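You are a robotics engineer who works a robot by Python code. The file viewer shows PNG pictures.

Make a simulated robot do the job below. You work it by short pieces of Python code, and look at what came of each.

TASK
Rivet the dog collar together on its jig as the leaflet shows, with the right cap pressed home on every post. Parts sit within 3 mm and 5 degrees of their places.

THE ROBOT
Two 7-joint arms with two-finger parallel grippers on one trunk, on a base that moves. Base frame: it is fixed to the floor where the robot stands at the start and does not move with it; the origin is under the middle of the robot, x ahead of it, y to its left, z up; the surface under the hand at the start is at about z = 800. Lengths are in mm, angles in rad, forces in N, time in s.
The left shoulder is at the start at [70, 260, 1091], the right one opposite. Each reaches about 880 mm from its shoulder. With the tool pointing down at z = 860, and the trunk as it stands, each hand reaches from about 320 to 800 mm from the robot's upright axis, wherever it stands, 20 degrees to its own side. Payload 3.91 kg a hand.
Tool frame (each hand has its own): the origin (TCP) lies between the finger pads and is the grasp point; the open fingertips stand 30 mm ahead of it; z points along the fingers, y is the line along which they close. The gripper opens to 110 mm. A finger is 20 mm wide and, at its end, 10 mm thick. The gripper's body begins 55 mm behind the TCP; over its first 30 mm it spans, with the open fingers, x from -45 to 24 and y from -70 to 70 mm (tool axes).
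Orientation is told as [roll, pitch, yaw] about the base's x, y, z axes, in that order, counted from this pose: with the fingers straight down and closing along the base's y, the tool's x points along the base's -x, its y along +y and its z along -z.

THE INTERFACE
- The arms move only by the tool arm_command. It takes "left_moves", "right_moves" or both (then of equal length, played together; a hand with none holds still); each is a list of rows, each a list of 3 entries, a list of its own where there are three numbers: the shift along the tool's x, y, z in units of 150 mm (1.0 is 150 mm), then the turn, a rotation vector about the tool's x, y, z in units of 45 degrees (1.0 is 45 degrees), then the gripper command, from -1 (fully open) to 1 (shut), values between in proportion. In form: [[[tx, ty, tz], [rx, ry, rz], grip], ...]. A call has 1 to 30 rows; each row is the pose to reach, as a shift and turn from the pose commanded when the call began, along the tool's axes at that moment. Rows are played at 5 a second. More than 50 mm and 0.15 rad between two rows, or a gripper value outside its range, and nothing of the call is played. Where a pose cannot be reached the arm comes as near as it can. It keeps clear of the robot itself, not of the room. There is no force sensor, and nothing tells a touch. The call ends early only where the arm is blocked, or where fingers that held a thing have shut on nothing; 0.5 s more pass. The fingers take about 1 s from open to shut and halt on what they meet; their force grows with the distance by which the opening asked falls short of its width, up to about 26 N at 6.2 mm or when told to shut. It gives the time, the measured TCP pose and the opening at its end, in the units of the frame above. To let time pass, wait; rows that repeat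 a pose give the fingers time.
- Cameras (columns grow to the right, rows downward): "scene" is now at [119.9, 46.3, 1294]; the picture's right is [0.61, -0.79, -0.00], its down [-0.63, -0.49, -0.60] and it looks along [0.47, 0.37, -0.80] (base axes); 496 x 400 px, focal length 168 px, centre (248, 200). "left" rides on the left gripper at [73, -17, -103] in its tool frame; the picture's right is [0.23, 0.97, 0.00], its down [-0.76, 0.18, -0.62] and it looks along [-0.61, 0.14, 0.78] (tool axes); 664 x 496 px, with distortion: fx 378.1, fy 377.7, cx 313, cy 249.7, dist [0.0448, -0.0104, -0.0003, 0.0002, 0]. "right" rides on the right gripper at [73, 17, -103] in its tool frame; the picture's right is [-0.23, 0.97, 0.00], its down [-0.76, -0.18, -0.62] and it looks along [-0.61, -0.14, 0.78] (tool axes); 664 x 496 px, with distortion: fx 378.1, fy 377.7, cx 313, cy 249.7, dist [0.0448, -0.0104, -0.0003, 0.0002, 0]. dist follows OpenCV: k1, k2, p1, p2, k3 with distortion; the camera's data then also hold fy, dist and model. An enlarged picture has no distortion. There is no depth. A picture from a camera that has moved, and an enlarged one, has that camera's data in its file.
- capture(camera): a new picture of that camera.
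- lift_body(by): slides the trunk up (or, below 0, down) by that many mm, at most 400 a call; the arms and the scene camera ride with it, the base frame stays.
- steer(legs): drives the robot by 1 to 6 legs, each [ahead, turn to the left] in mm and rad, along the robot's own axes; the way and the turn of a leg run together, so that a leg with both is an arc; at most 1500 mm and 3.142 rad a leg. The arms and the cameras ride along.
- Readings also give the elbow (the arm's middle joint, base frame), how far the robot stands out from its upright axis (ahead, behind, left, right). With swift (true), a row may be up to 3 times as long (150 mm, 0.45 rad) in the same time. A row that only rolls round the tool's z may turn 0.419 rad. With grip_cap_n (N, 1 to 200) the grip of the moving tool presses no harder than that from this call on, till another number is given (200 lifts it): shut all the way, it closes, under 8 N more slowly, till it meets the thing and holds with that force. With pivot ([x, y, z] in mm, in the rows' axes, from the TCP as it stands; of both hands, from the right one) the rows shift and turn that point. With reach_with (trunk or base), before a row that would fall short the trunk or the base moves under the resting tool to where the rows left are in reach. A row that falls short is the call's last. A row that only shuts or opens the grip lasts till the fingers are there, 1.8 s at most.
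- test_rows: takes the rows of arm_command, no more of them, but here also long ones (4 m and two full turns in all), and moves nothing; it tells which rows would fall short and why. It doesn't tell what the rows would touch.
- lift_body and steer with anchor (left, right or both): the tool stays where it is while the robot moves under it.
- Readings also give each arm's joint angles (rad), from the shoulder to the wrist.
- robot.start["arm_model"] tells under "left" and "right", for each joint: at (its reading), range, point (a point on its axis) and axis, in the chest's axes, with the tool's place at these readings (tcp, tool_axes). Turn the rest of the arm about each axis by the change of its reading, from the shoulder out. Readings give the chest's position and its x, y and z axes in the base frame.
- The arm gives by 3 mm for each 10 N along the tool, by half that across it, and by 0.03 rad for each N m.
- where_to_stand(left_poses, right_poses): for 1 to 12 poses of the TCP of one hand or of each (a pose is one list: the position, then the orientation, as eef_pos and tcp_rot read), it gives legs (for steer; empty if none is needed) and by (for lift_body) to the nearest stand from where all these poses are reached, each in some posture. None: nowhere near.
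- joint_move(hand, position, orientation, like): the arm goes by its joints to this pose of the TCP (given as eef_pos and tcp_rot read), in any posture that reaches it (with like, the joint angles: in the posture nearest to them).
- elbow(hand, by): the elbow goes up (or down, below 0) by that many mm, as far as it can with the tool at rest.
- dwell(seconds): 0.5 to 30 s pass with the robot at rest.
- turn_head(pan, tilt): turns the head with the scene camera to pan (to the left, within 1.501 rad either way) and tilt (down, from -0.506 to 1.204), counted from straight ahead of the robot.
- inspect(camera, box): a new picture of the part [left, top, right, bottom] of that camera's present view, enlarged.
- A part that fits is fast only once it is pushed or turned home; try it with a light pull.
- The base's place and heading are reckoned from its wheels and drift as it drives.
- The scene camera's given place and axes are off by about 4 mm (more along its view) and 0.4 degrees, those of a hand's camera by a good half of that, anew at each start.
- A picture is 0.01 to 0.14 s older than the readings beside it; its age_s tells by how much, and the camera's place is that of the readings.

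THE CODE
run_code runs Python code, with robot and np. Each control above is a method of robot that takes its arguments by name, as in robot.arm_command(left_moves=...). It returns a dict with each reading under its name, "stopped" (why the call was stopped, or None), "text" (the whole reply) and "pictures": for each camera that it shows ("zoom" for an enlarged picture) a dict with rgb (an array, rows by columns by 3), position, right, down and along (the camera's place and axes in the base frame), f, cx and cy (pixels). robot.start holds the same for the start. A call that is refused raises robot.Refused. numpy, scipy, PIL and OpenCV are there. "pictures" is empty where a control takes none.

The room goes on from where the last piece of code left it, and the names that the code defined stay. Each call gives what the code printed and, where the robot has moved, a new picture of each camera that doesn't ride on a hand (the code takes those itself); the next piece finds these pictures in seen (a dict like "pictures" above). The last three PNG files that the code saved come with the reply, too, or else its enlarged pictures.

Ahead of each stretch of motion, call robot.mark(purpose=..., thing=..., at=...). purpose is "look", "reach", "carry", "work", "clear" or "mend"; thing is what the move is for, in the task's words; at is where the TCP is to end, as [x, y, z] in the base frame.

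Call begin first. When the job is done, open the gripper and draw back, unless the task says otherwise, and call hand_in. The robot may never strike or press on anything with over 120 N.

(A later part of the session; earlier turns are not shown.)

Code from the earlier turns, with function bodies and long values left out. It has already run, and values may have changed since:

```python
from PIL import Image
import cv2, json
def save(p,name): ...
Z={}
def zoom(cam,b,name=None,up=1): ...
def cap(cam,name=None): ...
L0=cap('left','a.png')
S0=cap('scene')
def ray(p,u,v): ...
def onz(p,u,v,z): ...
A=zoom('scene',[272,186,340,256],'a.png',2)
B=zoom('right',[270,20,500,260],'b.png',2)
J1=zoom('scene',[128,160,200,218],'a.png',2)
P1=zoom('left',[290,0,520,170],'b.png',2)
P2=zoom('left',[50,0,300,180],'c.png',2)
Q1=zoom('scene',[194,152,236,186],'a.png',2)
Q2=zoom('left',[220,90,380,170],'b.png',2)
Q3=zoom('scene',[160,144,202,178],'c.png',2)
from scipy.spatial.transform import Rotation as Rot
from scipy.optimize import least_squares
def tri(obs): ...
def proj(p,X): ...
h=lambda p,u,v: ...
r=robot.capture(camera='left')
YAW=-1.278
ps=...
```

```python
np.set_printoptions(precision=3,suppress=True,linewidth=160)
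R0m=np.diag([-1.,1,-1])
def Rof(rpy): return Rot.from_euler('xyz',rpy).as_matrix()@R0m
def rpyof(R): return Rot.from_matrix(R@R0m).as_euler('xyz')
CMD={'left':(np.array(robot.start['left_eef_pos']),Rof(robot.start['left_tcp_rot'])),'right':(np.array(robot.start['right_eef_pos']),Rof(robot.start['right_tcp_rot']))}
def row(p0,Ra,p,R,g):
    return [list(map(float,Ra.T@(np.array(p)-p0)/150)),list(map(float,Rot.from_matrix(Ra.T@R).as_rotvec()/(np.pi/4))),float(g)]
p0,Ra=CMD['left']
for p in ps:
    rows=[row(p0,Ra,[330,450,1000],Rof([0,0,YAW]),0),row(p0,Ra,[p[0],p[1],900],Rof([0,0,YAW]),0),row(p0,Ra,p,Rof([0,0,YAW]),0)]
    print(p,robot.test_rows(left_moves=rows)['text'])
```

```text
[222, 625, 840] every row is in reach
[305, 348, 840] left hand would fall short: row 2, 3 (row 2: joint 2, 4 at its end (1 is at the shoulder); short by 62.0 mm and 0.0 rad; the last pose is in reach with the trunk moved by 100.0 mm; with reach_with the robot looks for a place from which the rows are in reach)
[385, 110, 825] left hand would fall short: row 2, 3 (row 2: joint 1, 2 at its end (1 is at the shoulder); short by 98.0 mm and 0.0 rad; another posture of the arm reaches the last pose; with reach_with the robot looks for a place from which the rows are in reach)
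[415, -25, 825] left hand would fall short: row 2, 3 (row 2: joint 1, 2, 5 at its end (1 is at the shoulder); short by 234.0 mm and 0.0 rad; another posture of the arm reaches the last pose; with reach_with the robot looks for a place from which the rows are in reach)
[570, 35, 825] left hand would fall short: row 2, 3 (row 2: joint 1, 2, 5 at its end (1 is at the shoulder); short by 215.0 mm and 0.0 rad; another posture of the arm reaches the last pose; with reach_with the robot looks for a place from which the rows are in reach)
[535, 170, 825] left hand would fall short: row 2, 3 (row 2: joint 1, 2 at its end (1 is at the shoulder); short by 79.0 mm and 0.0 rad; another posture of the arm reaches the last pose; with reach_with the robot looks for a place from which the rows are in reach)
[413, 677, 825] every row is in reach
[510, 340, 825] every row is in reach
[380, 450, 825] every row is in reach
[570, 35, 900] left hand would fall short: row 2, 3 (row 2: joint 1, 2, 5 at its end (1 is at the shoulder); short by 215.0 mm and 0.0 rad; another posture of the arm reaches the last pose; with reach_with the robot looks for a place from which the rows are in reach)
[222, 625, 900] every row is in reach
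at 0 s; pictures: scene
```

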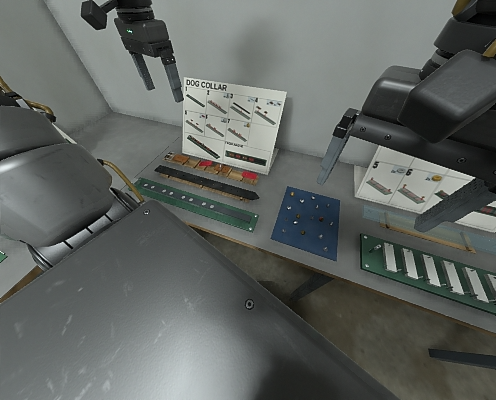

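```python
AM=robot.start['arm_model']
def fk(hand,q,full=False):
    m=AM[hand]; R=np.eye(3); t=np.zeros(3); pts=[];axs=[]
    for i in range(7):
        a=np.array(m['axis'][i]); a=a/np.linalg.norm(a); p=np.array(m['point'][i])
        pts.append(R@p+t); axs.append(R@a)
        Ri=cv2.Rodrigues(a*(q[i]-m['at'][i]))[0]
        t=t+R@(p-Ri@p); R=R@Ri
    P=R@np.array(m['tcp'])+t; Rt=R@np.array(m['tool_axes']).T
    return (P,Rt,np.array(pts),np.array(axs)) if full else (P,Rt)
CH=np.array(robot.start['chest position']); CA=np.array(robot.start['chest axes']).T
print(CA@fk('left',robot.start['left_joint angles'])[0]+CH, rpyof(CA@fk('left',robot.start['left_joint angles'])[1]))
def ik(hand,p,R,q0,dz=0,it=150):
    rg=np.array(AM[hand]['range']); q=np.array(q0,float); pc=CA.T@(np.array(p)-CH-[0,0,dz]); Rc=CA.T@R
    mid=rg.mean(1); hw=(rg[:,1]-rg[:,0])/2
    for k in range(it):
        P,Rt,pts,axs=fk(hand,q,True)
        e=np.r_[(pc-P)/300,cv2.Rodrigues(Rc@Rt.T)[0].ravel()]
        J=np.r_[np.cross(axs,P-pts).T/300,axs.T]
        Jp=J.T@np.linalg.inv(J@J.T+1e-4*np.eye(6))
        lo=q-rg[:,0]; hi=rg[:,1]-q
        g=(np.exp(-lo*5)-np.exp(-hi*5))*(0.3 if k<it-10 else 0)
        dq=Jp@e+(np.eye(7)-Jp@J)@g
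        dq*=min(1,0.3/np.abs(dq).max()) if np.abs(dq).max()>0 else 1
        q=np.clip(q+dq,rg[:,0],rg[:,1])
    return q,np.linalg.norm(e),np.minimum(q-rg[:,0],rg[:,1]-q).min(),CA@pts[3]+CH+[0,0,dz]
rng=np.random.default_rng(0)
rg=np.array(AM['left']['range'])
for dz in (0,150):
  for p in ([415,-25,825],[305,348,850],[222,625,850]):
    sols=[]
    for i in range(14):
        q,e,m,el=ik('left',p,Rof([0,0,YAW]),rng.uniform(rg[:,0],rg[:,1]),dz)
        if e<1e-3 and not any(np.abs(q-s[0]).max()<0.3 for s in sols): sols.append((q,m,el))
    for s in sols: print(dz,p,s[0],round(s[1],2),s[2].round())
```

```text
[ 354.146  499.692 1154.13 ] [ 0.001 -0.007 -0.001]
0 [415, -25, 825] [ 1.908 -0.123 -1.998  1.85  -1.034  0.2    2.247] 0.28 [ 425.  186. 1201.]
0 [222, 625, 850] [ 0.313  2.11  -0.925  2.092 -0.85   0.192  0.553] 0.42 [  34.  598. 1261.]
0 [222, 625, 850] [2.222 0.526 1.845 2.094 0.772 0.201 0.811] 0.42 [ 323.  476. 1273.]
150 [415, -25, 825] [ 1.501 -0.138 -2.055  1.621 -1.1   -0.092  2.047] 0.26 [ 439.  181. 1200.]
150 [305, 348, 850] [ 1.634 -0.21   2.335  2.383  0.958 -0.469  1.437] 0.13 [ 445.  203. 1242.]
150 [305, 348, 850] [ 1.518  0.997 -2.151  2.386 -1.133 -0.461  1.586] 0.13 [ 296.  564. 1211.]
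150 [222, 625, 850] [-0.995  1.233  0.773  1.859 -1.384 -0.244  0.294] 0.08 [  -6.  624. 1165.]
150 [222, 625, 850] [ 1.71   0.633  2.155  1.908  0.901 -0.098  0.961] 0.41 [ 359.  505. 1263.]
150 [222, 625, 850] [ 0.835  1.752 -1.527  1.91  -0.884 -0.094  0.42 ] 0.58 [  43.  638. 1267.]
150 [222, 625, 850] [ 0.002  1.819 -0.942  1.927 -0.609 -0.043  0.5  ] 0.59 [  88.  633. 1309.]
at 0 s; pictures: none, as the robot has not moved
```

```python
keyp=[[415,-25,825],[415,-25,900],[570,35,825],[385,110,880],[305,348,850],[305,348,910],[260,490,900],[222,625,850],[222,625,910],[413,677,825],[510,340,825]]
import time
for th,b in ((0,0),(0.29,0),(0,80)):
  for dz in (100,175,250,320):
    Rb=Rot.from_euler('z',-th).as_matrix(); q=np.array([1.4,0,-2,1.6,-1,-0.1,2.]); out=[]
    for p in keyp:
        q,e,m,el=ik('left',Rb@(np.array(p)+[b,0,0]),Rb@Rof([0,0,YAW]),q,dz,it=40)
        out.append('%.2f/%.1f'%(m if e<2e-3 else -1,q[1]))
    print(th,b,dz,out)
```

```text
0 0 100 ['0.26/-0.1', '0.27/-0.1', '0.35/-0.1', '0.31/0.2', '0.01/1.0', '-1.00/1.0', '-1.00/1.6', '0.39/1.8', '0.46/2.0', '0.20/1.3', '0.37/0.7']
0 0 175 ['0.27/-0.1', '0.26/-0.1', '0.32/-0.1', '0.40/0.2', '0.19/1.0', '0.05/1.0', '0.22/1.6', '0.59/1.7', '0.45/1.8', '0.39/1.2', '0.41/0.7']
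0 0 250 ['0.27/-0.1', '0.27/-0.1', '0.23/-0.2', '0.40/0.2', '0.40/1.0', '0.23/1.0', '0.39/1.5', '0.74/1.6', '0.68/1.7', '0.56/1.1', '0.45/0.7']
0 0 320 ['0.26/-0.1', '0.27/-0.1', '-1.00/-0.4', '0.42/0.2', '0.62/0.9', '0.43/1.0', '0.57/1.3', '0.80/1.4', '0.83/1.5', '0.45/0.9', '0.54/0.6']
0.29 0 100 ['-1.00/-0.4', '-1.00/-0.4', '-1.00/-0.4', '0.31/-0.1', '0.26/0.6', '0.18/0.6', '0.24/1.1', '0.24/1.3', '0.11/1.3', '0.35/0.7', '0.39/0.3']
0.29 0 175 ['-1.00/-0.4', '-1.00/-0.4', '-1.00/-0.4', '0.30/-0.1', '0.39/0.6', '0.29/0.6', '0.33/1.1', '0.41/1.3', '0.27/1.3', '0.44/0.7', '0.41/0.2']
0.29 0 250 ['-1.00/-0.4', '-1.00/-0.4', '-1.00/-0.4', '0.31/-0.1', '0.45/0.6', '0.40/0.6', '0.43/1.0', '0.58/1.2', '0.43/1.3', '0.20/0.5', '0.44/0.2']
0.29 0 320 ['-1.00/-0.4', '-1.00/-0.4', '-1.00/-0.4', '0.27/-0.1', '0.31/0.0', '0.11/0.1', '0.15/0.1', '0.36/0.1', '0.17/0.1', '-1.00/0.3', '0.31/-0.1']
0 80 100 ['0.26/-0.1', '0.27/-0.1', '0.12/-0.3', '0.42/0.2', '0.28/0.9', '0.20/0.9', '0.08/1.4', '0.17/1.6', '0.05/1.7', '0.25/1.0', '0.37/0.6']
0 80 175 ['0.25/-0.2', '0.26/-0.1', '-1.00/-0.4', '0.41/0.2', '0.39/0.9', '0.31/0.9', '0.27/1.4', '0.47/1.5', '0.25/1.6', '0.45/0.9', '0.41/0.5']
0 80 250 ['0.22/-0.2', '0.25/-0.2', '-1.00/-0.4', '-1.00/-0.4', '-1.00/-0.0', '-1.00/0.6', '-1.00/0.9', '-1.00/0.7', '-1.00/1.3', '-1.00/0.6', '-1.00/0.2']
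0 80 320 ['0.12/-0.3', '0.23/-0.2', '-1.00/-0.3', '0.47/0.2', '0.62/0.8', '0.48/0.9', '0.64/1.2', '0.78/1.3', '0.70/1.4', '-1.00/0.7', '0.48/0.3']
at 0 s; pictures: none, as the robot has not moved
```

```python
def look(cam,base,X,w=None,name=None,up=1):
    u,v=proj(base,X)[0]
    H,W=base['rgb'].shape[:2]
    if w is None: w=W/6
    hh=w*H/W
    l=min(max(u-w/2,0),W-w); t=min(max(v-hh/2,0),H-hh)
    return zoom(cam,[float(l),float(t),float(l+w),float(t+hh)],name,up)
def tiles(cam,box,w):
    W,H=(496,400) if cam=='scene' else (664,496)
    hh=w*H/W; out=[]
    nx=int(np.ceil((box[2]-box[0]-w)/(w*0.75)))+1; ny=int(np.ceil((box[3]-box[1]-hh)/(hh*0.7)))+1
    for t in np.linspace(box[1],box[3]-hh,max(ny,1)):
        for l in np.linspace(box[0],box[2]-w,max(nx,1)):
            out.append(zoom(cam,[float(l),float(t),float(l+w),float(t+hh)]))
    return out
FR={}
t0=time.time()
FR['L0']=dict(base=L0,tiles=tiles('left',[50,0,520,170],110),rd=robot.start)
FR['S0']=dict(base=S0,tiles=tiles('scene',[128,145,345,265],82),rd=robot.start)
print(time.time()-t0)
FA110=zoom('left',[80,115,220,220],'a.png',2); FB110=zoom('left',[410,180,550,285],'b.png',2)
```

```text
22.623053789138794
at 0 s; pictures: a.png, b.png
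```

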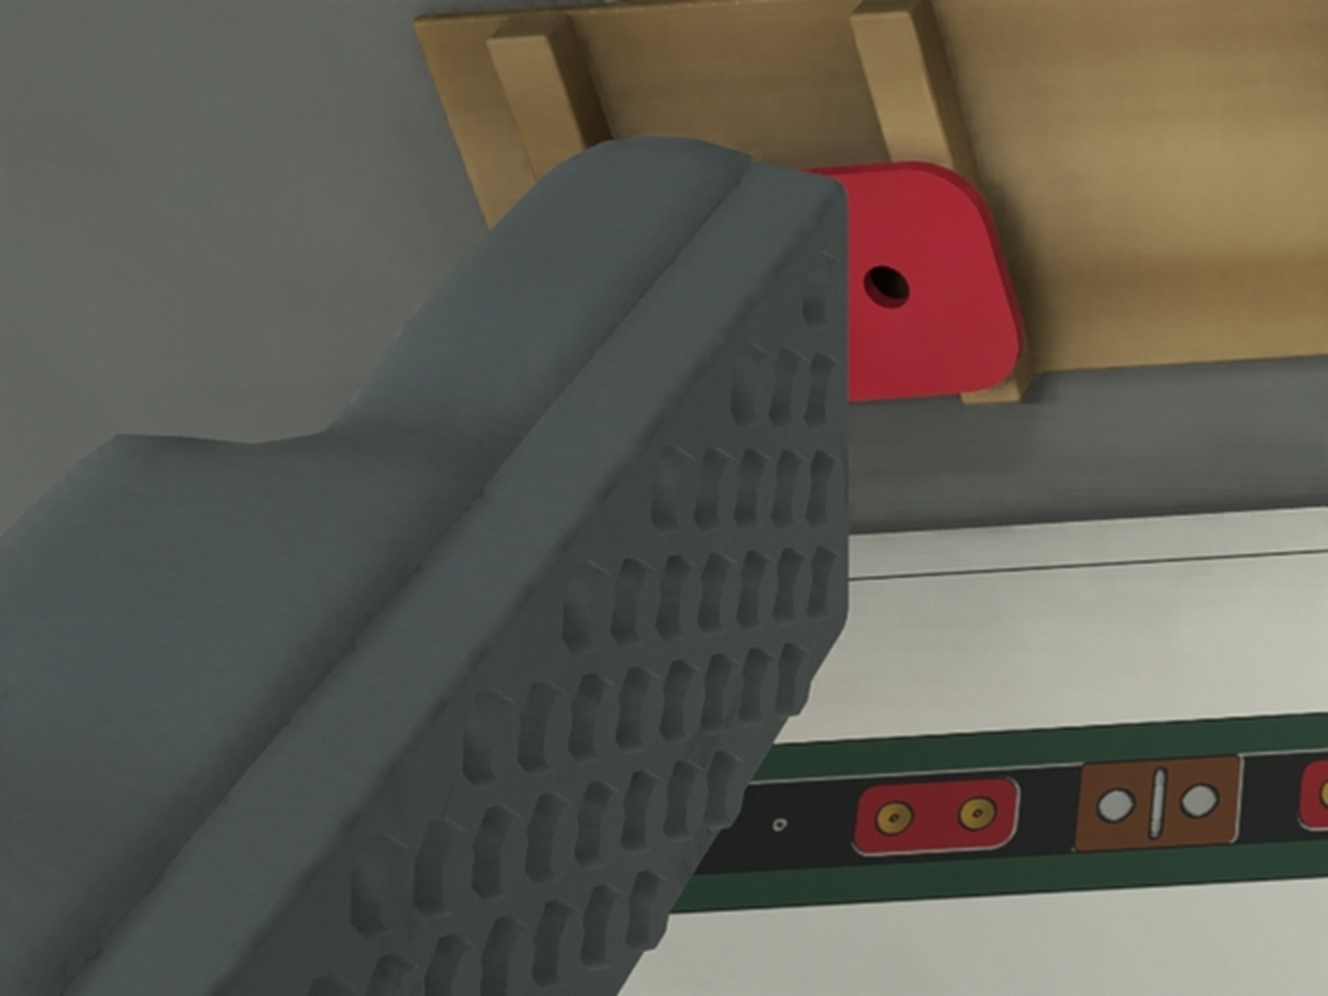

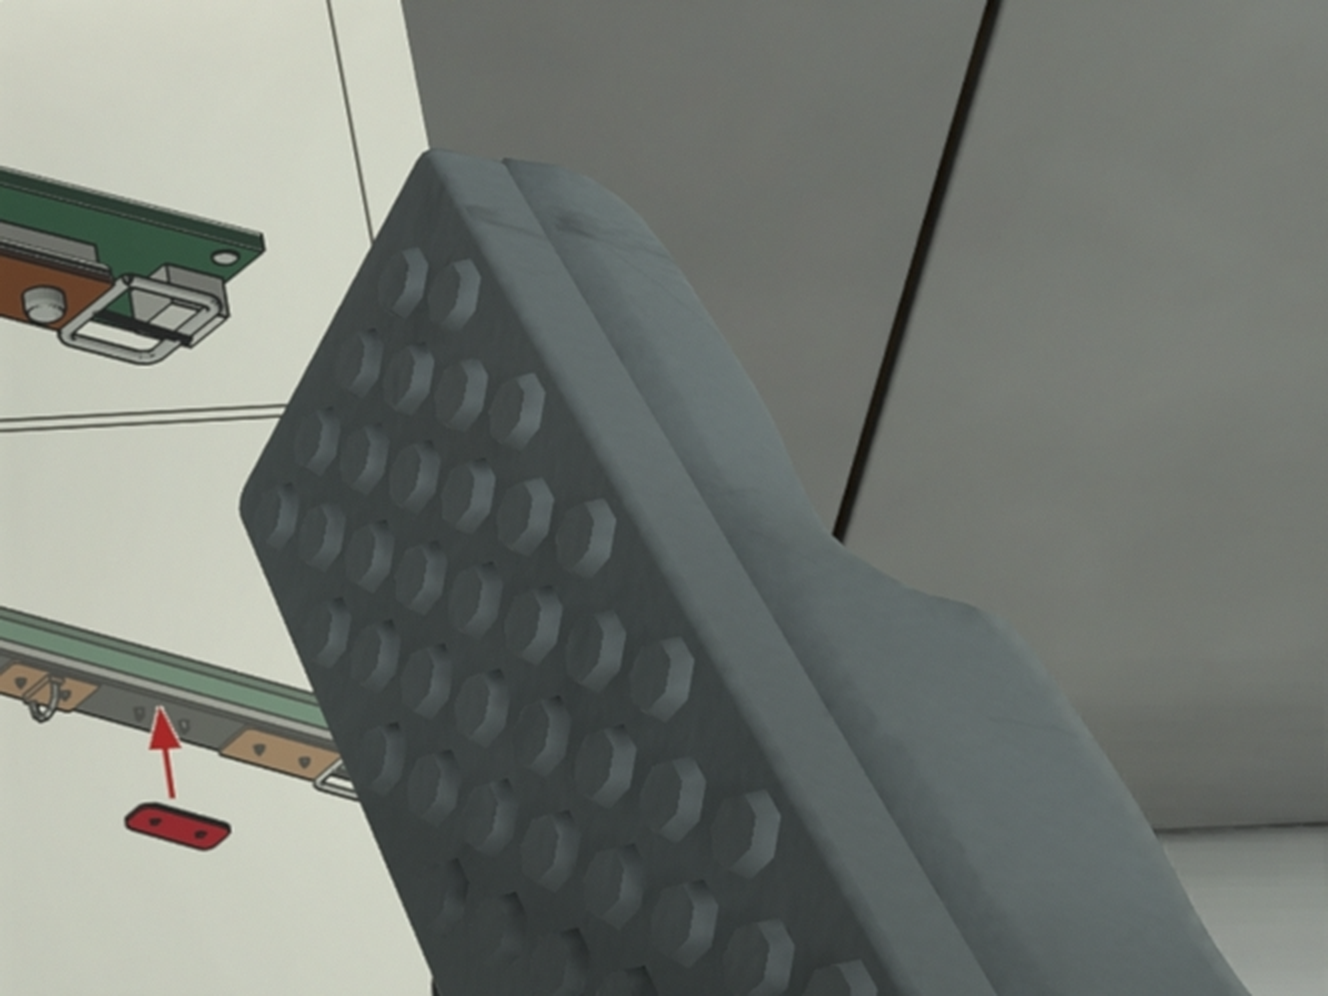

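```python
q=np.array(robot.start['left_joint angles'])
for dz in (0,60,120,180,250):
    q,e,m,el=ik('left',[354,500,1154],Rof([0,0,0]),q,dz,it=30); print(dz,q,round(e,4),round(m,2),el)
for s in np.linspace(0,1,6):
    q,e,m,el=ik('left',np.array([354,500,1154])*(1-s)+s*np.array([380,200,940]),Rof([0,0,YAW*min(1,2*s)]),q,250,it=30); print(s,q,round(e,4),round(m,2),el)
pt,Rt=CMD['left']
def toolpic(p,pt,Rt):
    q=dict(p); q['position']=Rt.T@(p['position']-pt)
    for k in('right','down','along'): q[k]=Rt.T@p[k]
    return q
def onplane(p,u,v,n,d0):
    o,d=ray(p,u,v); n=np.array(n,float); return o+d*(d0-o@n)/(d@n)
print({k:toolpic(L0,pt,Rt)[k] for k in ('position','right','down','along')})
for p,u,v,y in ((FA110,848,181,-55),(FA110,848,622,-55),(FB110,428,146,55),(FB110,237,505,55)):
    print(onplane(toolpic(p,pt,Rt),u/2,v/2,[0,1,0],y))
```

```text
0 [ 0.016  2.532  0.073  1.838 -1.296  0.937  2.007] 0.0 0.03 [  95.94   475.135 1402.301]
60 [ 0.008  2.417  0.071  1.985 -1.207  0.785  2.165] 0.0 0.15 [  98.637  509.573 1435.274]
120 [-0.036  2.321  0.043  2.092 -1.132  0.63   2.268] 0.0 0.24 [ 110.242  536.083 1468.152]
180 [-0.119  2.24   0.011  2.16  -1.064  0.468  2.328] 0.0 0.33 [ 128.667  556.932 1499.925]
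250 [-0.273  2.155 -0.002  2.19  -0.989  0.278  2.356] 0.0 0.32 [ 155.989  576.057 1532.81 ]
0.0 [-0.273  2.155 -0.002  2.19  -0.988  0.278  2.356] 0.0 0.32 [ 156.021  575.975 1532.929]
0.2 [-0.557  2.174  0.225  2.302 -0.936  0.119  2.068] 0.0 0.21 [ 212.065  568.082 1511.316]
0.4 [-0.855  2.285  0.419  2.355 -0.864 -0.041  1.765] 0.0 0.16 [ 282.869  537.959 1487.807]
0.6000000000000001 [-1.088  2.467  0.532  2.348 -0.789 -0.175  1.693] 0.0 0.06 [ 352.981  484.23  1458.423]
0.8 [-1.152  2.566  0.611  2.295 -0.752 -0.265  1.847] 0.2269 0.0 [ 379.118  451.473 1450.207]
1.0 [-1.152  2.566  0.688  2.243 -0.754 -0.336  1.971] 0.5719 0.0 [ 379.467  449.908 1451.921]
{'position': array([  72.393,  -17.172, -103.183]), 'right': array([0.228, 0.974, 0.001]), 'down': array([-0.761,  0.179, -0.624]), 'along': array([-0.608,  0.142,  0.781])}
[  9.281 -55.     29.269]
[ -9.921 -55.     29.296]
[ 9.639 55.    28.63 ]
[-9.497 55.    28.553]
at 0 s; pictures: none, as the robot has not moved
```

```python
robot.mark(purpose='reach',thing='first rivet post (raise the trunk to reach mat and jig)',at=[388,110,830])
r=robot.lift_body(by=250,anchor='left'); print(r['text']); RD=r
```

```text
time: 4.1
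left_eef_pos: [362.8, 499.7, 1152.7]
left_tcp_rot: [0.0, 0.005, -0.001]
left_gripper_width: 110.1
left_joint angles: [-0.284, 2.054, 0.117, 2.19, -1.133, 0.258, 2.347]
left_elbow: [151.3, 596.1, 1504.2]
right_eef_pos: [318.8, 1.6, 1403.9]
right_tcp_rot: [0.002, 0.002, 0.001]
right_gripper_width: 110.2
right_joint angles: [2.442, 0.054, -1.354, 1.895, -1.457, 0.89, -2.717]
right_elbow: [310.8, -252.1, 1634.4]
trunk travel left (down, up): [-851.0, 89.0]
robot x, y, heading: [2.2, 0.7, 0.003]
stands out: [418.0, 284.0, 677.0, 325.0]
chest position: [10.8, -0.0, 1342.9]
chest axes: [[1.0, 0.0, -0.0081], [0.0, 1.0, -0.0003], [0.0081, 0.0003, 1.0]]
head pan, tilt: [0.658, 0.918]
at 4 s; pictures: scene
```

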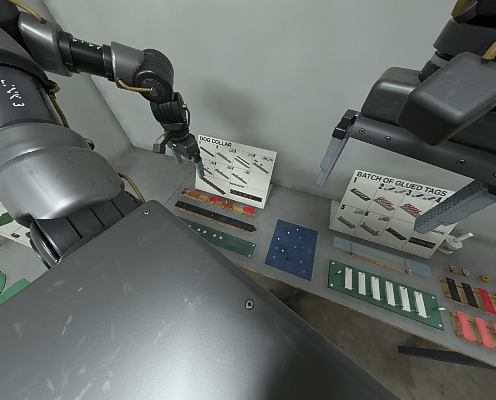

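```python
S1=seen['scene']
print(tri([(S0,184,77),(S1,196,134)]),tri([(S0,292,92),(S1,277,152)]),tri([(S0,268,174),(S1,264,209)]))
qs=np.array(RD['left_joint angles'])
for tgt,q0 in (([360,400,1030],[1.5,0.9,-2,2.3,-1,-0.3,1.4]),([370,300,990],[1.5,0.6,-2,2.3,-1,-0.3,1.4]),([378,230,950],[1.3,0.5,-2,2.2,-1,-0.3,1.4])):
    q,e,m,el=ik('left',np.array(tgt)-[8,0,0],Rof([0,0,YAW]),q0,250,it=30); print(q,e,m,el)
    for s in np.linspace(0,1,7):
        P,R=fk('left',qs*(1-s)+q*s); print('   ',(CA@P+CH+[8,0,250]).round(),rpyof(CA@R))
```

```text
(array([ 596.294,  751.049, 1050.983]), np.float64(6.15560090349493)) (array([ 714.62 ,  327.792, 1057.208]), np.float64(8.65320397211577)) (array([560.075, 285.151, 813.073]), np.float64(1.3495975773511757))
[ 1.876  1.138 -2.192  2.324 -1.232 -0.137  1.416] 2.67962446282031e-16 0.1889516322956335 [ 248.694  593.136 1377.632]
    [ 362.  499. 1153.] [-0.001 -0.007 -0.001]
    [ 321.  523. 1118.] [-0.074 -0.039 -0.002]
    [ 303.  500. 1070.] [-0.177 -0.069 -0.108]
    [ 308.  452. 1031.] [-0.248 -0.117 -0.32 ]
    [ 323.  404. 1012.] [-0.237 -0.164 -0.617]
    [ 340.  382. 1011.] [-0.134 -0.144 -0.961]
    [ 360.  400. 1030.] [-0.    -0.    -1.278]
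[ 1.698  0.787 -2.17   2.33  -1.126 -0.272  1.746] 4.641245714809236e-16 0.1836693066950459 [ 355.136  510.16  1359.203]
    [ 362.  499. 1153.] [-0.001 -0.007 -0.001]
    [ 322.  509. 1097.] [-0.126 -0.033  0.049]
    [ 311.  460. 1035.] [-0.273 -0.052 -0.034]
    [320. 382. 993.] [-0.373 -0.1   -0.246]
    [331. 310. 976.] [-0.36  -0.162 -0.559]
    [344. 277. 974.] [-0.215 -0.157 -0.932]
    [370. 300. 990.] [-0.    -0.    -1.278]
[ 1.574  0.548 -2.15   2.226 -1.092 -0.337  1.887] 7.3993548955842e-16 0.287419168872566 [ 406.525  435.179 1324.405]
    [ 362.  499. 1153.] [-0.001 -0.007 -0.001]
    [ 325.  504. 1084.] [-0.157 -0.025  0.088]
    [ 317.  441. 1011.] [-0.329 -0.025  0.024]
    [327. 344. 964.] [-0.447 -0.06  -0.186]
    [336. 255. 946.] [-0.439 -0.126 -0.508]
    [345. 211. 941.] [-0.272 -0.142 -0.9  ]
    [378. 230. 950.] [-0.    -0.    -1.278]
at 4 s; pictures: none, as the robot has not moved
```

```python
robot.mark(purpose='reach',thing='first rivet post',at=[388,110,830])
r=robot.joint_move(hand='left',position=[350,420,1030],orientation=[0,0,YAW],like=[1.8,1.1,-2.19,2.32,-1.2,-0.14,1.4]); print(r['text']); RD=r
CMD['left']=(np.array([350,420,1030.]),Rof([0,0,YAW]))
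L1=cap('left','a.png')
print({k:toolpic(L1,np.array(r['left_eef_pos']),Rof(r['left_tcp_rot']))[k] for k in ('position','right','down','along')})
p0,Ra=CMD['left']
for p in ps:
    rows=[row(p0,Ra,[388,110,880],Rof([0,0,YAW]),0),row(p0,Ra,[p[0],p[1],900],Rof([0,0,YAW]),0),row(p0,Ra,p,Rof([0,0,YAW]),0),row(p0,Ra,[p[0],p[1],900],Rof([0,0,YAW]),0),row(p0,Ra,[415,-25,850],Rof([0,0,YAW]),0)]
    print(p,robot.test_rows(left_moves=rows)['text'])
```

```text
time: 9.4
left_eef_pos: [349.6, 419.2, 1030.6]
left_tcp_rot: [0.002, -0.003, -1.279]
left_gripper_width: 110.1
left_joint angles: [1.81, 1.237, -2.093, 2.328, -1.295, -0.152, 1.344]
left_elbow: [220.8, 608.3, 1365.8]
right_eef_pos: [318.9, 1.5, 1404.2]
right_tcp_rot: [0.002, 0.002, -0.001]
right_gripper_width: 110.2
right_joint angles: [2.436, 0.054, -1.353, 1.901, -1.454, 0.885, -2.709]
right_elbow: [311.0, -249.6, 1637.8]
trunk travel left (down, up): [-851.0, 89.0]
robot x, y, heading: [2.2, 0.7, 0.003]
stands out: [420.0, 284.0, 684.0, 325.0]
chest position: [10.3, -0.2, 1344.4]
chest axes: [[1.0, 0.0, -0.0081], [0.0, 1.0, -0.0002], [0.0081, 0.0002, 1.0]]
head pan, tilt: [0.658, 0.918]
{'position': array([  73.628,  -17.572, -104.257]), 'right': array([ 0.229,  0.973, -0.001]), 'down': array([-0.763,  0.179, -0.622]), 'along': array([-0.605,  0.143,  0.783])}
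[222, 625, 840] every row is in reach
[305, 348, 840] every row is in reach
[385, 110, 825] every row is in reach
[415, -25, 825] every row is in reach
[570, 35, 825] every row is in reach
[535, 170, 825] every row is in reach
[413, 677, 825] every row is in reach
[510, 340, 825] every row is in reach
[380, 450, 825] every row is in reach
[570, 35, 900] every row is in reach
[222, 625, 900] every row is in reach
at 9 s; pictures: scene, a.png
```

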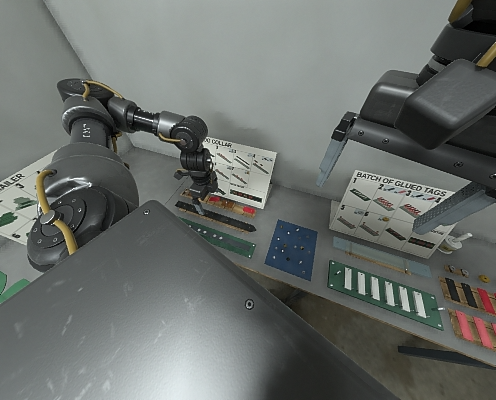

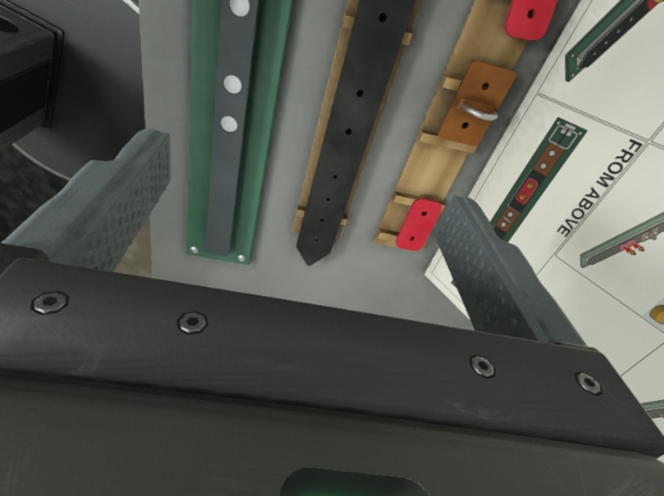

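```python
FR['L1']=dict(base=L1,rd=RD,cmd=CMD['left'],tiles=[zoom('left',[u-55,max(v-41,0),u+55,max(v-41,0)+82]) for u,v in ((238,20),(231,104),(382,20),(354,112),(326,208),(217,254),(531,20),(475,105),(420,224))])
save(FR['L1']['tiles'][1],'b.png')
RW=Rof([0,0,YAW]); GW=[110.]
LOG=[]
def gof(w): return float(np.clip(1-2*w/110,-1,1))
def plan(pts,R=None,w=None,vmax=42,acc=14,rad=25,vend=None,wspan=(0,0.8),rspan=(0,0.9)):
    p0,Ra=CMD['left']; R=Ra if R is None else R; w0=GW[0]; w=w0 if w is None else w
    P=[p0]+[np.array(p,float) for p in pts]; path=[P[0]]
    for i in range(1,len(P)-1):
        a=P[i-1]-P[i]; b=P[i+1]-P[i]; la,lb=np.linalg.norm(a),np.linalg.norm(b)
        ra=min(rad,la*0.5); rb=min(rad,lb*0.5)
        A_=P[i]+a/la*ra; B_=P[i]+b/lb*rb
        for t in np.linspace(0,1,12): path.append((1-t)**2*A_+2*t*(1-t)*P[i]+t*t*B_)
    path.append(P[-1]); path=np.array(path)
    s=np.r_[0,np.cumsum(np.linalg.norm(np.diff(path,axis=0),axis=1))]; Ltot=max(s[-1],1e-6)
    rv=Rot.from_matrix(Ra.T@R).as_rotvec(); ang=np.linalg.norm(rv)
    n=max(2,int(np.ceil(Ltot/vmax+vmax/acc if Ltot>vmax**2/acc else 2*np.sqrt(Ltot/acc))))
    while True:
        k=np.arange(n)+0.5; v=np.minimum(np.minimum(k,n-k)*acc,vmax); f=np.cumsum(v)/v.sum()
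        fr=np.clip((f-rspan[0])/(rspan[1]-rspan[0]),0,1)
        if np.diff(np.r_[0,fr]).max()*ang<0.13 and np.diff(np.r_[0,f]).max()*Ltot<49: break
        n+=1
    fw=np.clip((f-wspan[0])/(wspan[1]-wspan[0]),0,1)
    return [(np.array([np.interp(fi*Ltot,s,path[:,j]) for j in range(3)]),Ra@Rot.from_rotvec(rv*a_).as_matrix(),w0+(w-w0)*b_) for fi,a_,b_ in zip(f,fr,fw)]
def play(seq,**kw):
    global RD
    p0,Ra=CMD['left']
    assert len(seq)<=30,len(seq)
    r=robot.arm_command(left_moves=[row(p0,Ra,p,R,gof(w)) for p,R,w in seq],**kw)
    RD=r; CMD['left']=(seq[-1][0].copy(),seq[-1][1].copy()); GW[0]=seq[-1][2]
    LOG.append((CMD['left'],r['left_eef_pos'],r['left_tcp_rot'],r['left_gripper_width']))
    print('t',r['time'],'cmd',CMD['left'][0],'read',r['left_eef_pos'],r['left_tcp_rot'],'w',r['left_gripper_width'],'q',r['left_joint angles'])
    if r['stopped']: print(r['text']); raise RuntimeError('stopped: '+str(r['stopped']))
    return r
def go(pts,R=None,w=None,kw={},**k): return play(plan(pts,R,w,**k),**kw)
r=go([[378,200,930]],w=45)
print(r['pictures'].keys())
L2=cap('left','a.png')
print({k:toolpic(L2,*CMD['left'])[k] for k in ('position','right','down','along')})
print({k:toolpic(L1,*FR['L1']['cmd'])[k] for k in ('position','right','down','along')})
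```

```text
t 11.7 cmd [378. 200. 930.] read [378.3, 200.6, 930.7] [-0.001, 0.0, -1.273] w 45.0 q [1.482, 0.475, -2.079, 2.168, -1.145, -0.374, 1.93]
dict_keys([])
{'position': array([  72.395,  -15.985, -103.3  ]), 'right': array([0.229, 0.974, 0.001]), 'down': array([-0.761,  0.179, -0.624]), 'along': array([-0.608,  0.142,  0.781])}
{'position': array([  73.308,  -18.321, -104.6  ]), 'right': array([ 0.228,  0.974, -0.002]), 'down': array([-0.761,  0.177, -0.624]), 'along': array([-0.607,  0.144,  0.781])}
at 12 s; pictures: scene, b.png, a.png
```

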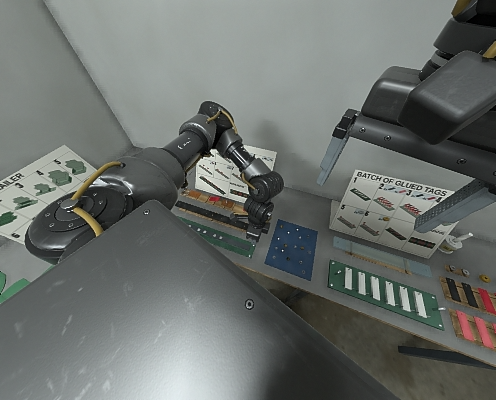

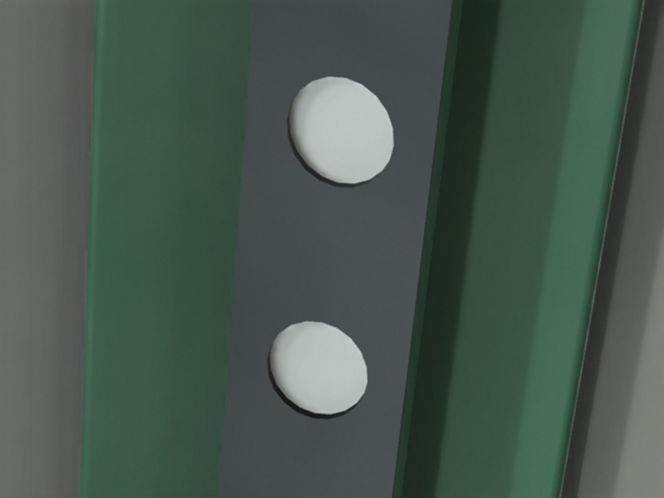

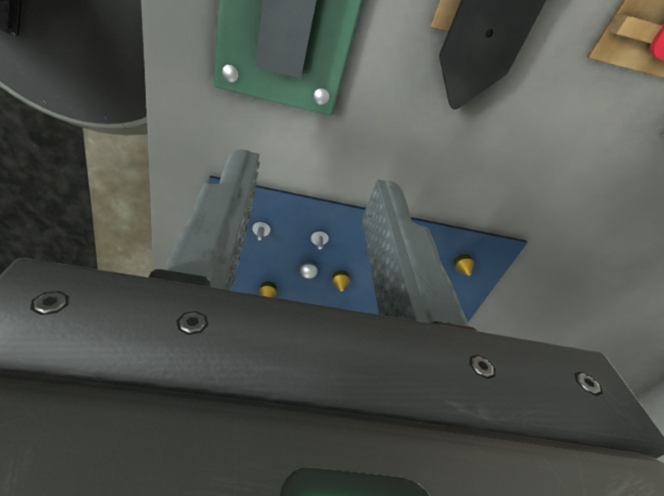

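```python
def zs(uvs,cam='left'):
    return [zoom(cam,[float(min(max(u-55,0),554)),float(max(v-41,0)),float(min(max(u-55,0),554)+110),float(max(v-41,0)+82)]) for u,v in uvs]
FR['L2']=dict(base=L2,rd=RD,cmd=CMD['left'],tiles=zs([(276,84),(480,50),(296,252),(490,255),(245,185),(385,210)]))
def grid(ps,name,nc=2,sc=1):
    ims=[p['rgb'] if isinstance(p,dict) else p for p in ps]
    H=max(i.shape[0] for i in ims); W=max(i.shape[1] for i in ims); nr=(len(ims)+nc-1)//nc
    G=np.zeros((nr*H,nc*W,3),np.uint8)
    for k,i in enumerate(ims): G[(k//nc)*H:(k//nc)*H+i.shape[0],(k%nc)*W:(k%nc)*W+i.shape[1]]=i
    if sc!=1: G=cv2.resize(G,None,fx=sc,fy=sc,interpolation=cv2.INTER_CUBIC)
    Image.fromarray(G).save(name)
T=FR['L2']['tiles']
grid([T[2]],'a.png',1,2); grid([T[0],T[1],T[4],T[5]],'b.png'); T=FR['L1']['tiles']; grid([T[3],T[4],T[5],T[7]],'c.png')
```

```text
at 12 s; pictures: a.png, b.png, c.png
```

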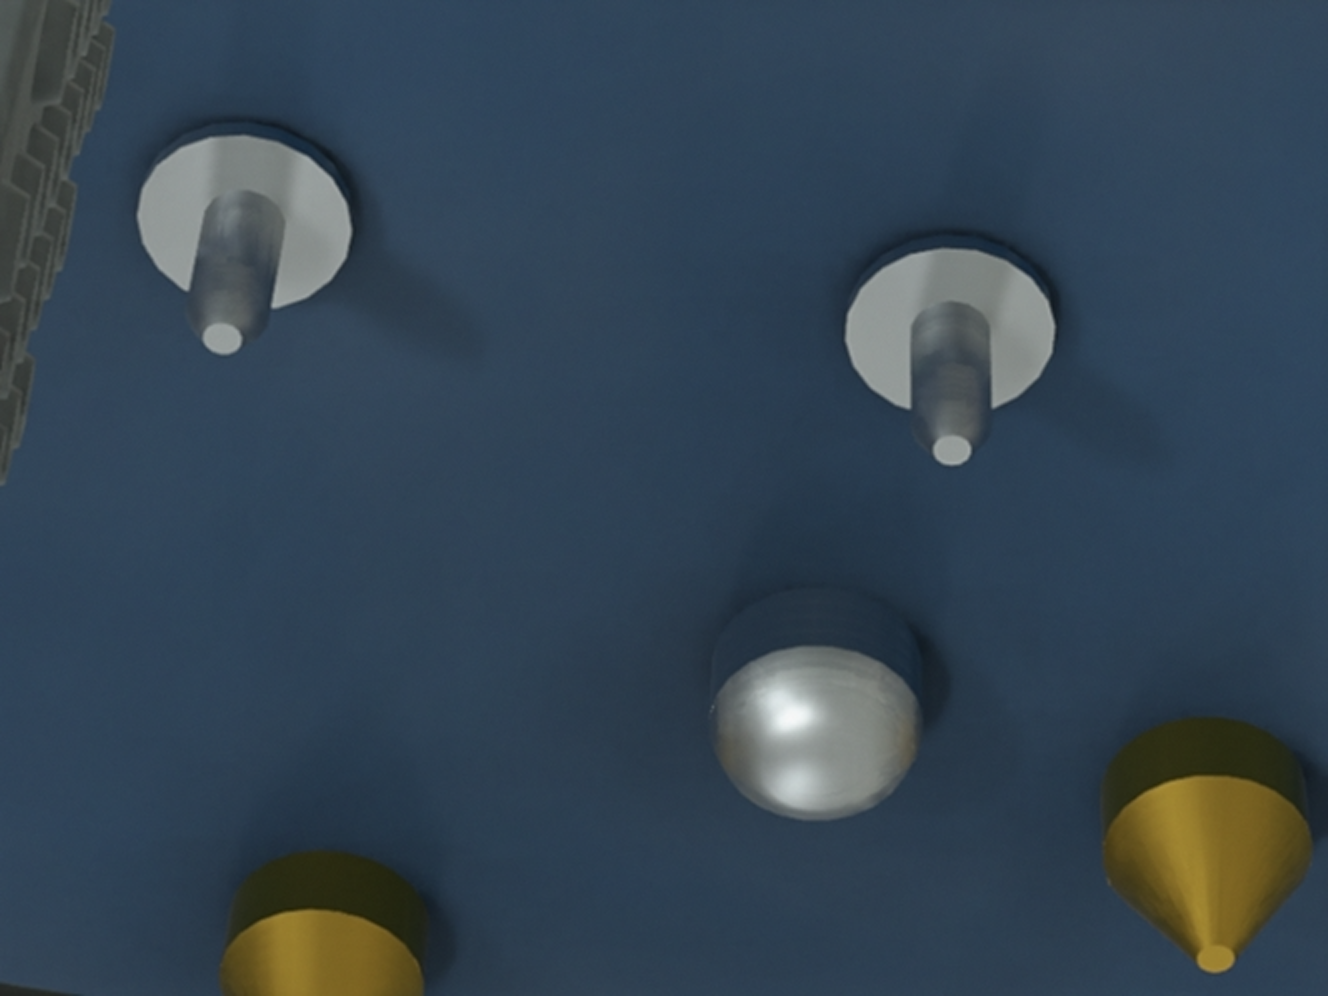

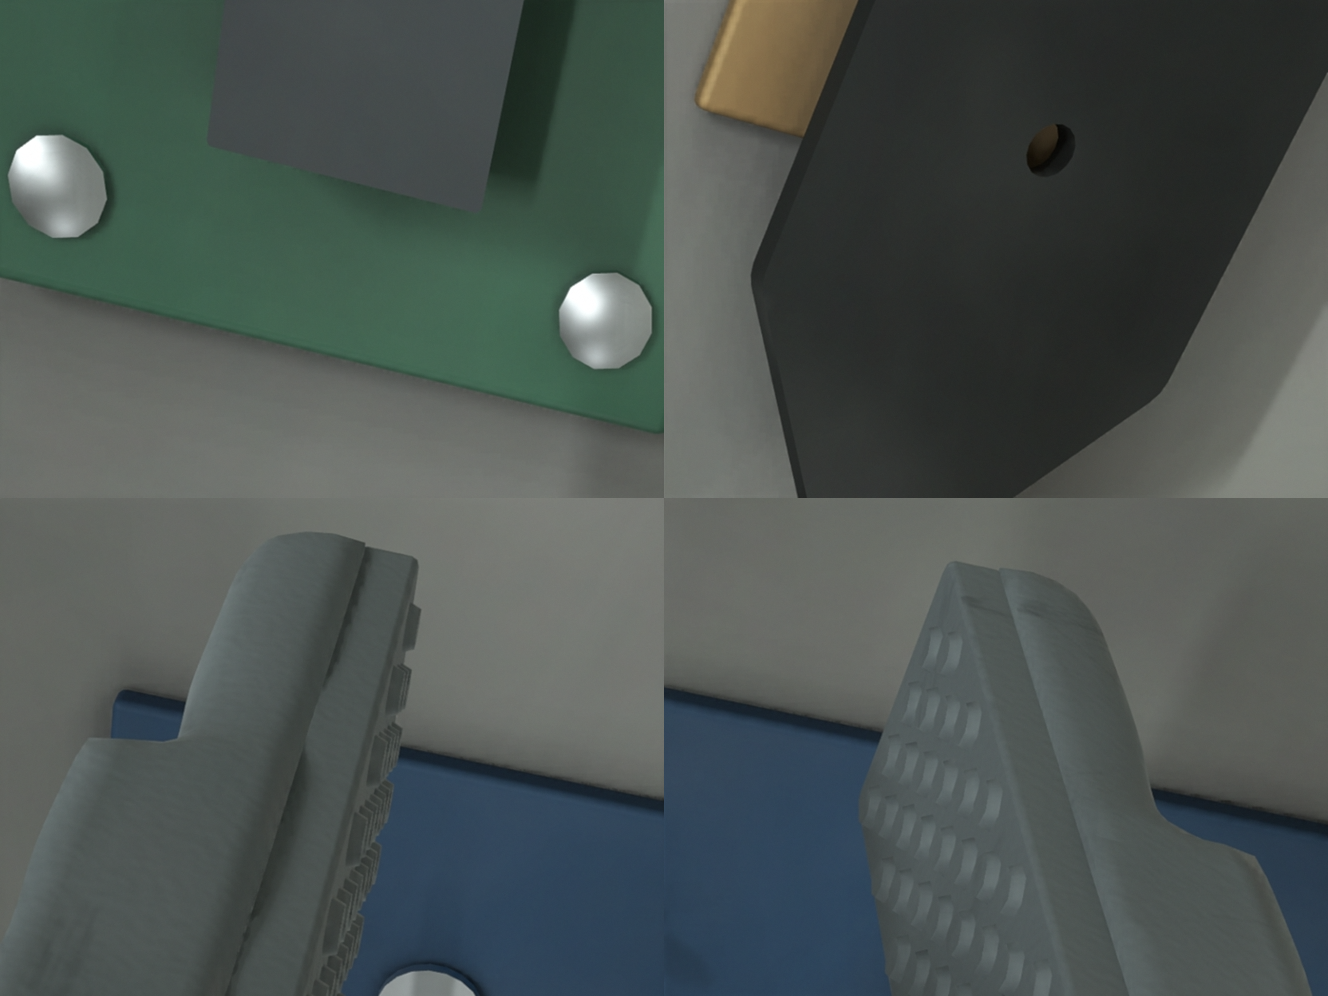

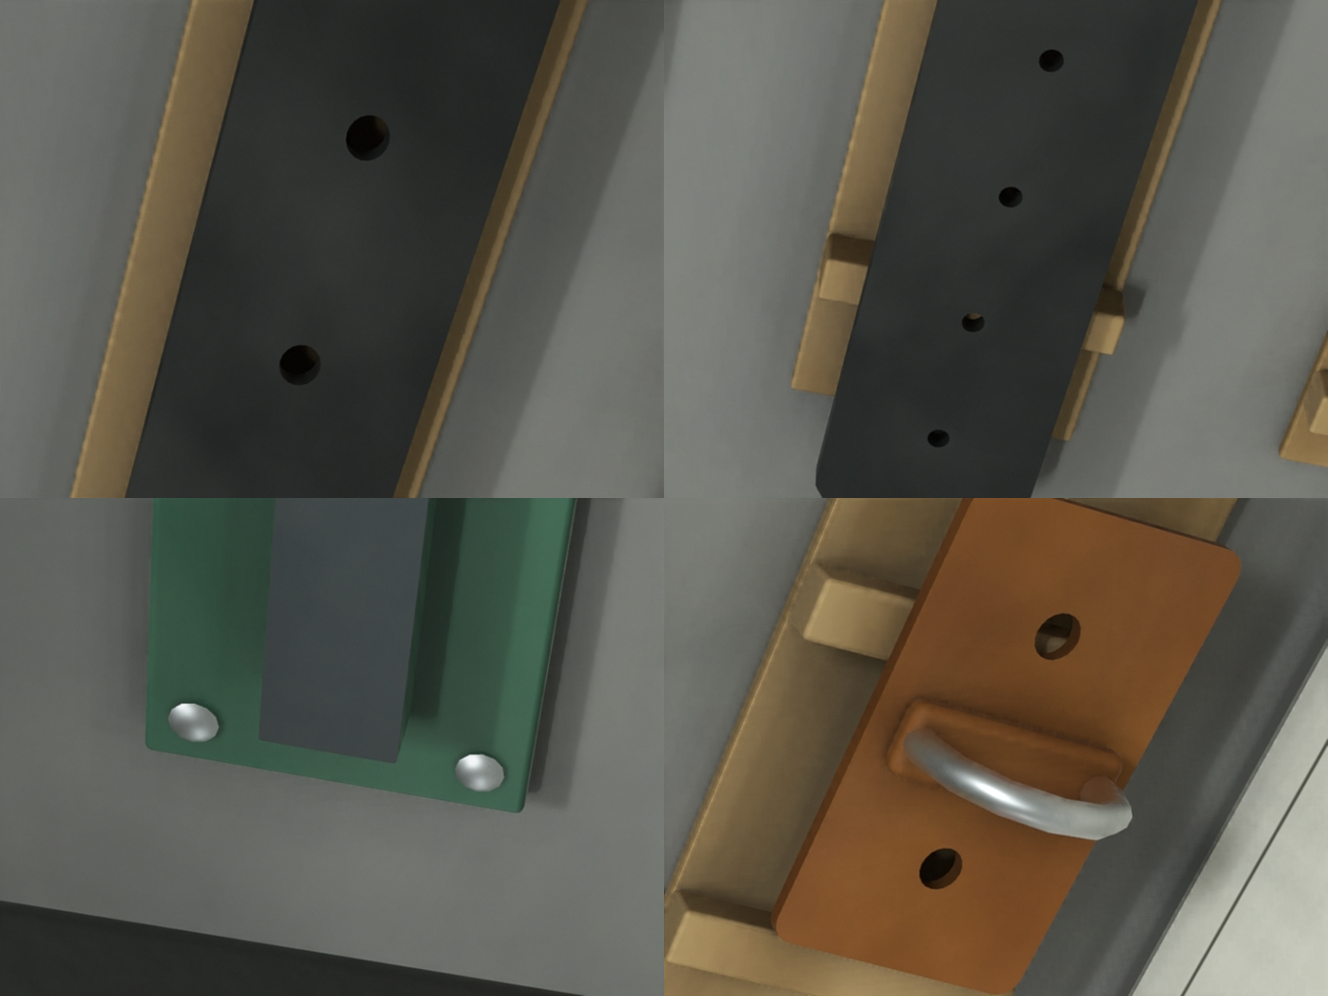

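```python
from scipy.ndimage import map_coordinates, gaussian_filter, gaussian_filter1d
def circ(p,X,r,band=None,sign=0,nrm=(0,0,1),fixr=False,ang=None,it=3,chan=None,dbg=None,tol=None):
    """fit a circle lying in the plane through X with normal nrm; sign=-1: bright inside"""
    im=p['rgb'].astype(float)
    g=gaussian_filter(im.mean(2) if chan is None else im@np.array(chan,float),0.7)
    nrm=np.array(nrm,float); e1=np.array([1.,0,0]); e1-=nrm*(e1@nrm); e1/=np.linalg.norm(e1); e2=np.cross(nrm,e1)
    X=np.array(X,float); band=band or r*0.35
    px=np.linalg.norm(X-p['position'])/p['f']; tol=tol or px*0.8
    th=np.linspace(0,2*np.pi,120,endpoint=False) if ang is None else np.linspace(ang[0],ang[1],90)
    D=np.outer(np.cos(th),e1)+np.outer(np.sin(th),e2); rg_=np.random.default_rng(0)
    for k in range(it):
        rs=np.arange(max(r-band,0.1),r+band,px/4)
        uv=proj(p,(X+D[:,None,:]*rs[None,:,None]).reshape(-1,3))
        I=map_coordinates(g,[uv[:,1]-OFF,uv[:,0]-OFF],order=1,mode='nearest').reshape(len(th),-1)
        G=gaussian_filter1d(I,2.5,axis=1,order=1,mode='nearest'); G=np.abs(G) if sign==0 else G*sign
        j=G.argmax(1); st=G.max(1); pts=np.c_[np.cos(th),np.sin(th)]*rs[j][:,None]
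        ok=st>0.25*np.percentile(st,75); pts=pts[ok]
        best=(-1,None)
        for t in range(150):
            s=pts[rg_.choice(len(pts),3,replace=False)]
            try: c=np.linalg.solve(np.c_[2*s,np.ones(3)],(s**2).sum(1))
            except: continue
            rr=np.sqrt(max(c[2]+c[0]**2+c[1]**2,0))
            if abs(rr-r)>(0.08 if fixr else 0.25)*r: continue
            n=(np.abs(np.linalg.norm(pts-c[:2],axis=1)-rr)<tol*1.3).sum()
            if n>best[0]: best=(n,[c[0],c[1],rr])
        c0=best[1] or [0,0,r]
        f=lambda c:np.linalg.norm(pts-c[:2],axis=1)-(r if fixr else c[2])
        c=least_squares(f,c0,loss='cauchy',f_scale=tol*0.7).x
        inl=np.abs(f(c))<tol*1.5
        W=X+pts[:,:1]*e1+pts[:,1:]*e2
        X=X+c[0]*e1+c[1]*e2
        if not fixr: r=c[2]
        band=max(band*0.4,px*3)
    if dbg is not None:
        uv=proj(p,X)[0]; s=int(r/px*1.6)+8; sc=300/(2*s)
        M=np.array([[sc,0,150-sc*(uv[0]-OFF)],[0,sc,150-sc*(uv[1]-OFF)]]); o=cv2.warpAffine(p['rgb'],M,(300,300),flags=cv2.INTER_CUBIC)
        if o.mean()<70: o=np.clip(o*2.2,0,255).astype(np.uint8)
        t2=np.linspace(0,2*np.pi,36,endpoint=False)
        for q in proj(p,np.r_[X+r*(np.outer(np.cos(t2),e1)+np.outer(np.sin(t2),e2)),[X]]): cv2.circle(o,tuple(np.round((q-uv)*sc+150).astype(int).tolist()),1,(255,0,0) if o[...,0].mean()<1.3*o[...,1].mean() else (0,255,0),-1)
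        dbg.append(o)
    return X,r,inl.sum()/len(th)
OFF=0.5
def best(fr,X):
    bs=None
    for t in fr['tiles']:
        u,v=proj(t,X)[0]; H,W=t['rgb'].shape[:2]; m=min(u,v,W-u,H-v)
        if bs is None or m>bs[0]: bs=(m,t)
    return bs[1] if bs[0]>8 else None
T1=FR['L1']['tiles'];T2=FR['L2']['tiles']
print('rail',tri([(T1[5],259,738-498),(T2[0],207,143)]),tri([(T1[5],397,763-498),(T2[0],481,212)]))
print('screw',tri([(T1[5],193.5,722-498),(T2[0],57,186)]),tri([(T1[5],479,772-498),(T2[0],606,320.5)]))
print('s12',tri([(T1[4],938-664,438),(T2[1],1051-664,150)]),tri([(T1[4],938-664,438),h(P2,235,336)]))
print('d1',tri([(T1[7],1057-664,636-498),h(Q2,448,559)]),tri([(T1[7],941-664,868-498),h(Q2,230,569)]))
print('p1',tri([h(T2[2],245,222),h(B,815,246)]),tri([h(T2[2],222,339),h(B,824,259)]))
print(onz(*h(T2[2],245,222),800),onz(*h(T2[2],245,222),795))
```

```text
rail (array([339.969, 207.168, 820.179]), np.float64(0.35006250652391935)) (array([363.062, 214.158, 820.534]), np.float64(0.254408086688322))
screw (array([329.469, 193.438, 807.278]), np.float64(0.343768440634258)) (array([379.261, 208.539, 807.623]), np.float64(0.32783660779375473))
s12 (array([435.934, 277.645, 814.477]), np.float64(0.1521577853735787)) (array([431.213, 286.095, 827.329]), np.float64(0.43746674811476155))
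d1 (array([474.845, 477.302, 815.868]), np.float64(0.7915337265292383)) (array([480.825, 447.279, 821.653]), np.float64(0.7430661748067137))
p1 (array([386.836, 107.647, 808.556]), np.float64(2.332656562054261)) (array([386.895, 107.469, 820.114]), np.float64(2.235680216920348))
[391.004 100.936 800.   ] [392.059  97.426 795.   ]
at 12 s; pictures: none, as the robot has not moved
```

```python
robot.mark(purpose='reach',thing='first rivet post',at=[390,104,836])
r=go([[390,104,880]],w=22)
L3=cap('left','a.png')
print({k:toolpic(L3,*CMD['left'])[k] for k in ('position','right','down','along')})
```

```text
t 13.5 cmd [390. 104. 880.] read [390.6, 103.3, 881.7] [-0.005, 0.001, -1.277] w 22.9 q [1.351, 0.209, -2.037, 1.894, -1.143, -0.367, 1.951]
{'position': array([  72.261,  -16.234, -104.6  ]), 'right': array([0.23 , 0.973, 0.004]), 'down': array([-0.761,  0.183, -0.623]), 'along': array([-0.607,  0.14 ,  0.782])}
at 13 s; pictures: scene, a.png
```

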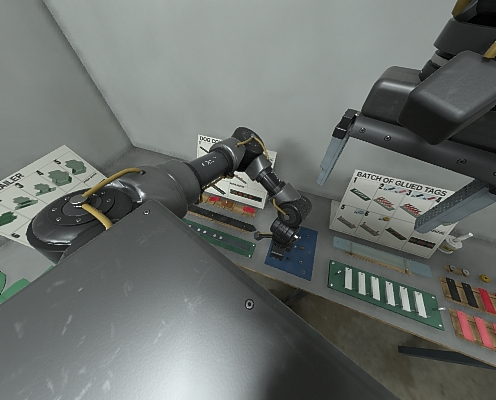

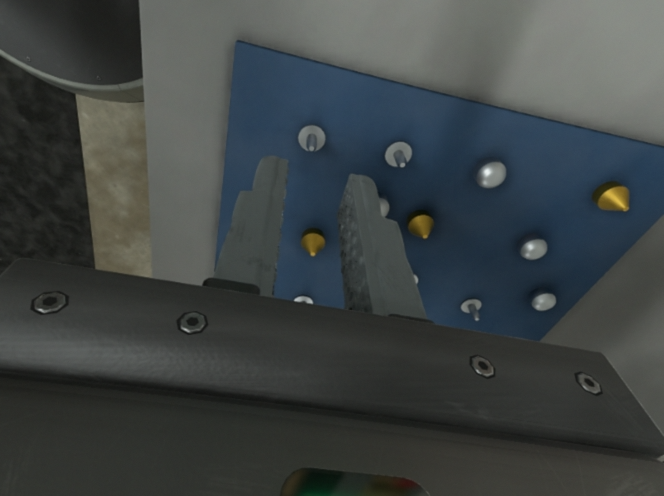

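```python
FR['L3']=dict(base=L3,rd=RD,cmd=CMD['left'],tiles=zs([(318,158),(400,160),(245,55),(313,240),(422,226),(609,198),(490,175),(534,250),(505,300)]))
T3=FR['L3']['tiles']
dbg=[]
def c2(p,base,u,v,z,r,**k):
    return circ(p,onz(base,u,v,z),r,dbg=dbg,**k)
def tric(obs):
    return tri([(p,*proj(p,X)[0]) for p,X in obs])
a=c2(T2[2],T2[2],122,111,803,6.5,sign=-1); b=c2(T3[0],L3,312,138,803,6.5,sign=-1); print(a,b,tric([(T2[2],a[0]),(T3[0],b[0])]))
a=c2(T2[2],T2[2],111,169.5,815,1.2,sign=-1); b=c2(T3[0],L3,311,148.5,815,1.2,sign=-1,band=0.8); print(a,b,tric([(T2[2],a[0]),(T3[0],b[0])]))
a=c2(T2[2],T2[2],475,165,803,6.5,sign=-1); b=c2(T3[1],L3,398.5,155,803,6.5,sign=-1); print(a,b,tric([(T2[2],a[0]),(T3[1],b[0])]))
a=c2(T2[2],T2[2],476,225,815,1.2,sign=-1); b=c2(T3[1],L3,404,166.5,815,1.2,sign=-1,band=0.8); print(a,b,tric([(T2[2],a[0]),(T3[1],b[0])]))
grid(dbg,'a.png',4); grid([T3[0]],'b.png',1,2); grid([T3[2],T3[4],T3[5],T3[6]],'c.png')
```

```text
(array([390.408, 102.89 , 803.   ]), np.float64(6.584129699705568), np.float64(0.8666666666666667)) (array([389.539, 103.722, 803.   ]), np.float64(6.611624255688373), np.float64(0.9583333333333334)) (array([389.52 , 104.503, 805.206]), np.float64(0.41133006762983454))
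(array([390.317, 102.99 , 815.   ]), np.float64(1.1608874340050181), np.float64(1.0)) (array([389.477, 103.758, 815.   ]), np.float64(1.1567309891033184), np.float64(1.0)) (array([389.483, 104.467, 816.895]), np.float64(0.40005646968015335))
(array([432.503, 117.413, 803.   ]), np.float64(6.591128972295531), np.float64(0.8666666666666667)) (array([431.85 , 118.514, 803.   ]), np.float64(6.615968696042577), np.float64(0.8916666666666667)) (array([431.167, 119.131, 805.458]), np.float64(0.3426297762210989))
(array([432.412, 117.487, 815.   ]), np.float64(1.1654616920065857), np.float64(1.0)) (array([431.795, 118.542, 815.   ]), np.float64(1.1644920223518556), np.float64(1.0)) (array([431.151, 119.119, 817.188]), np.float64(0.3279723878291115))
at 13 s; pictures: a.png, b.png, c.png
```

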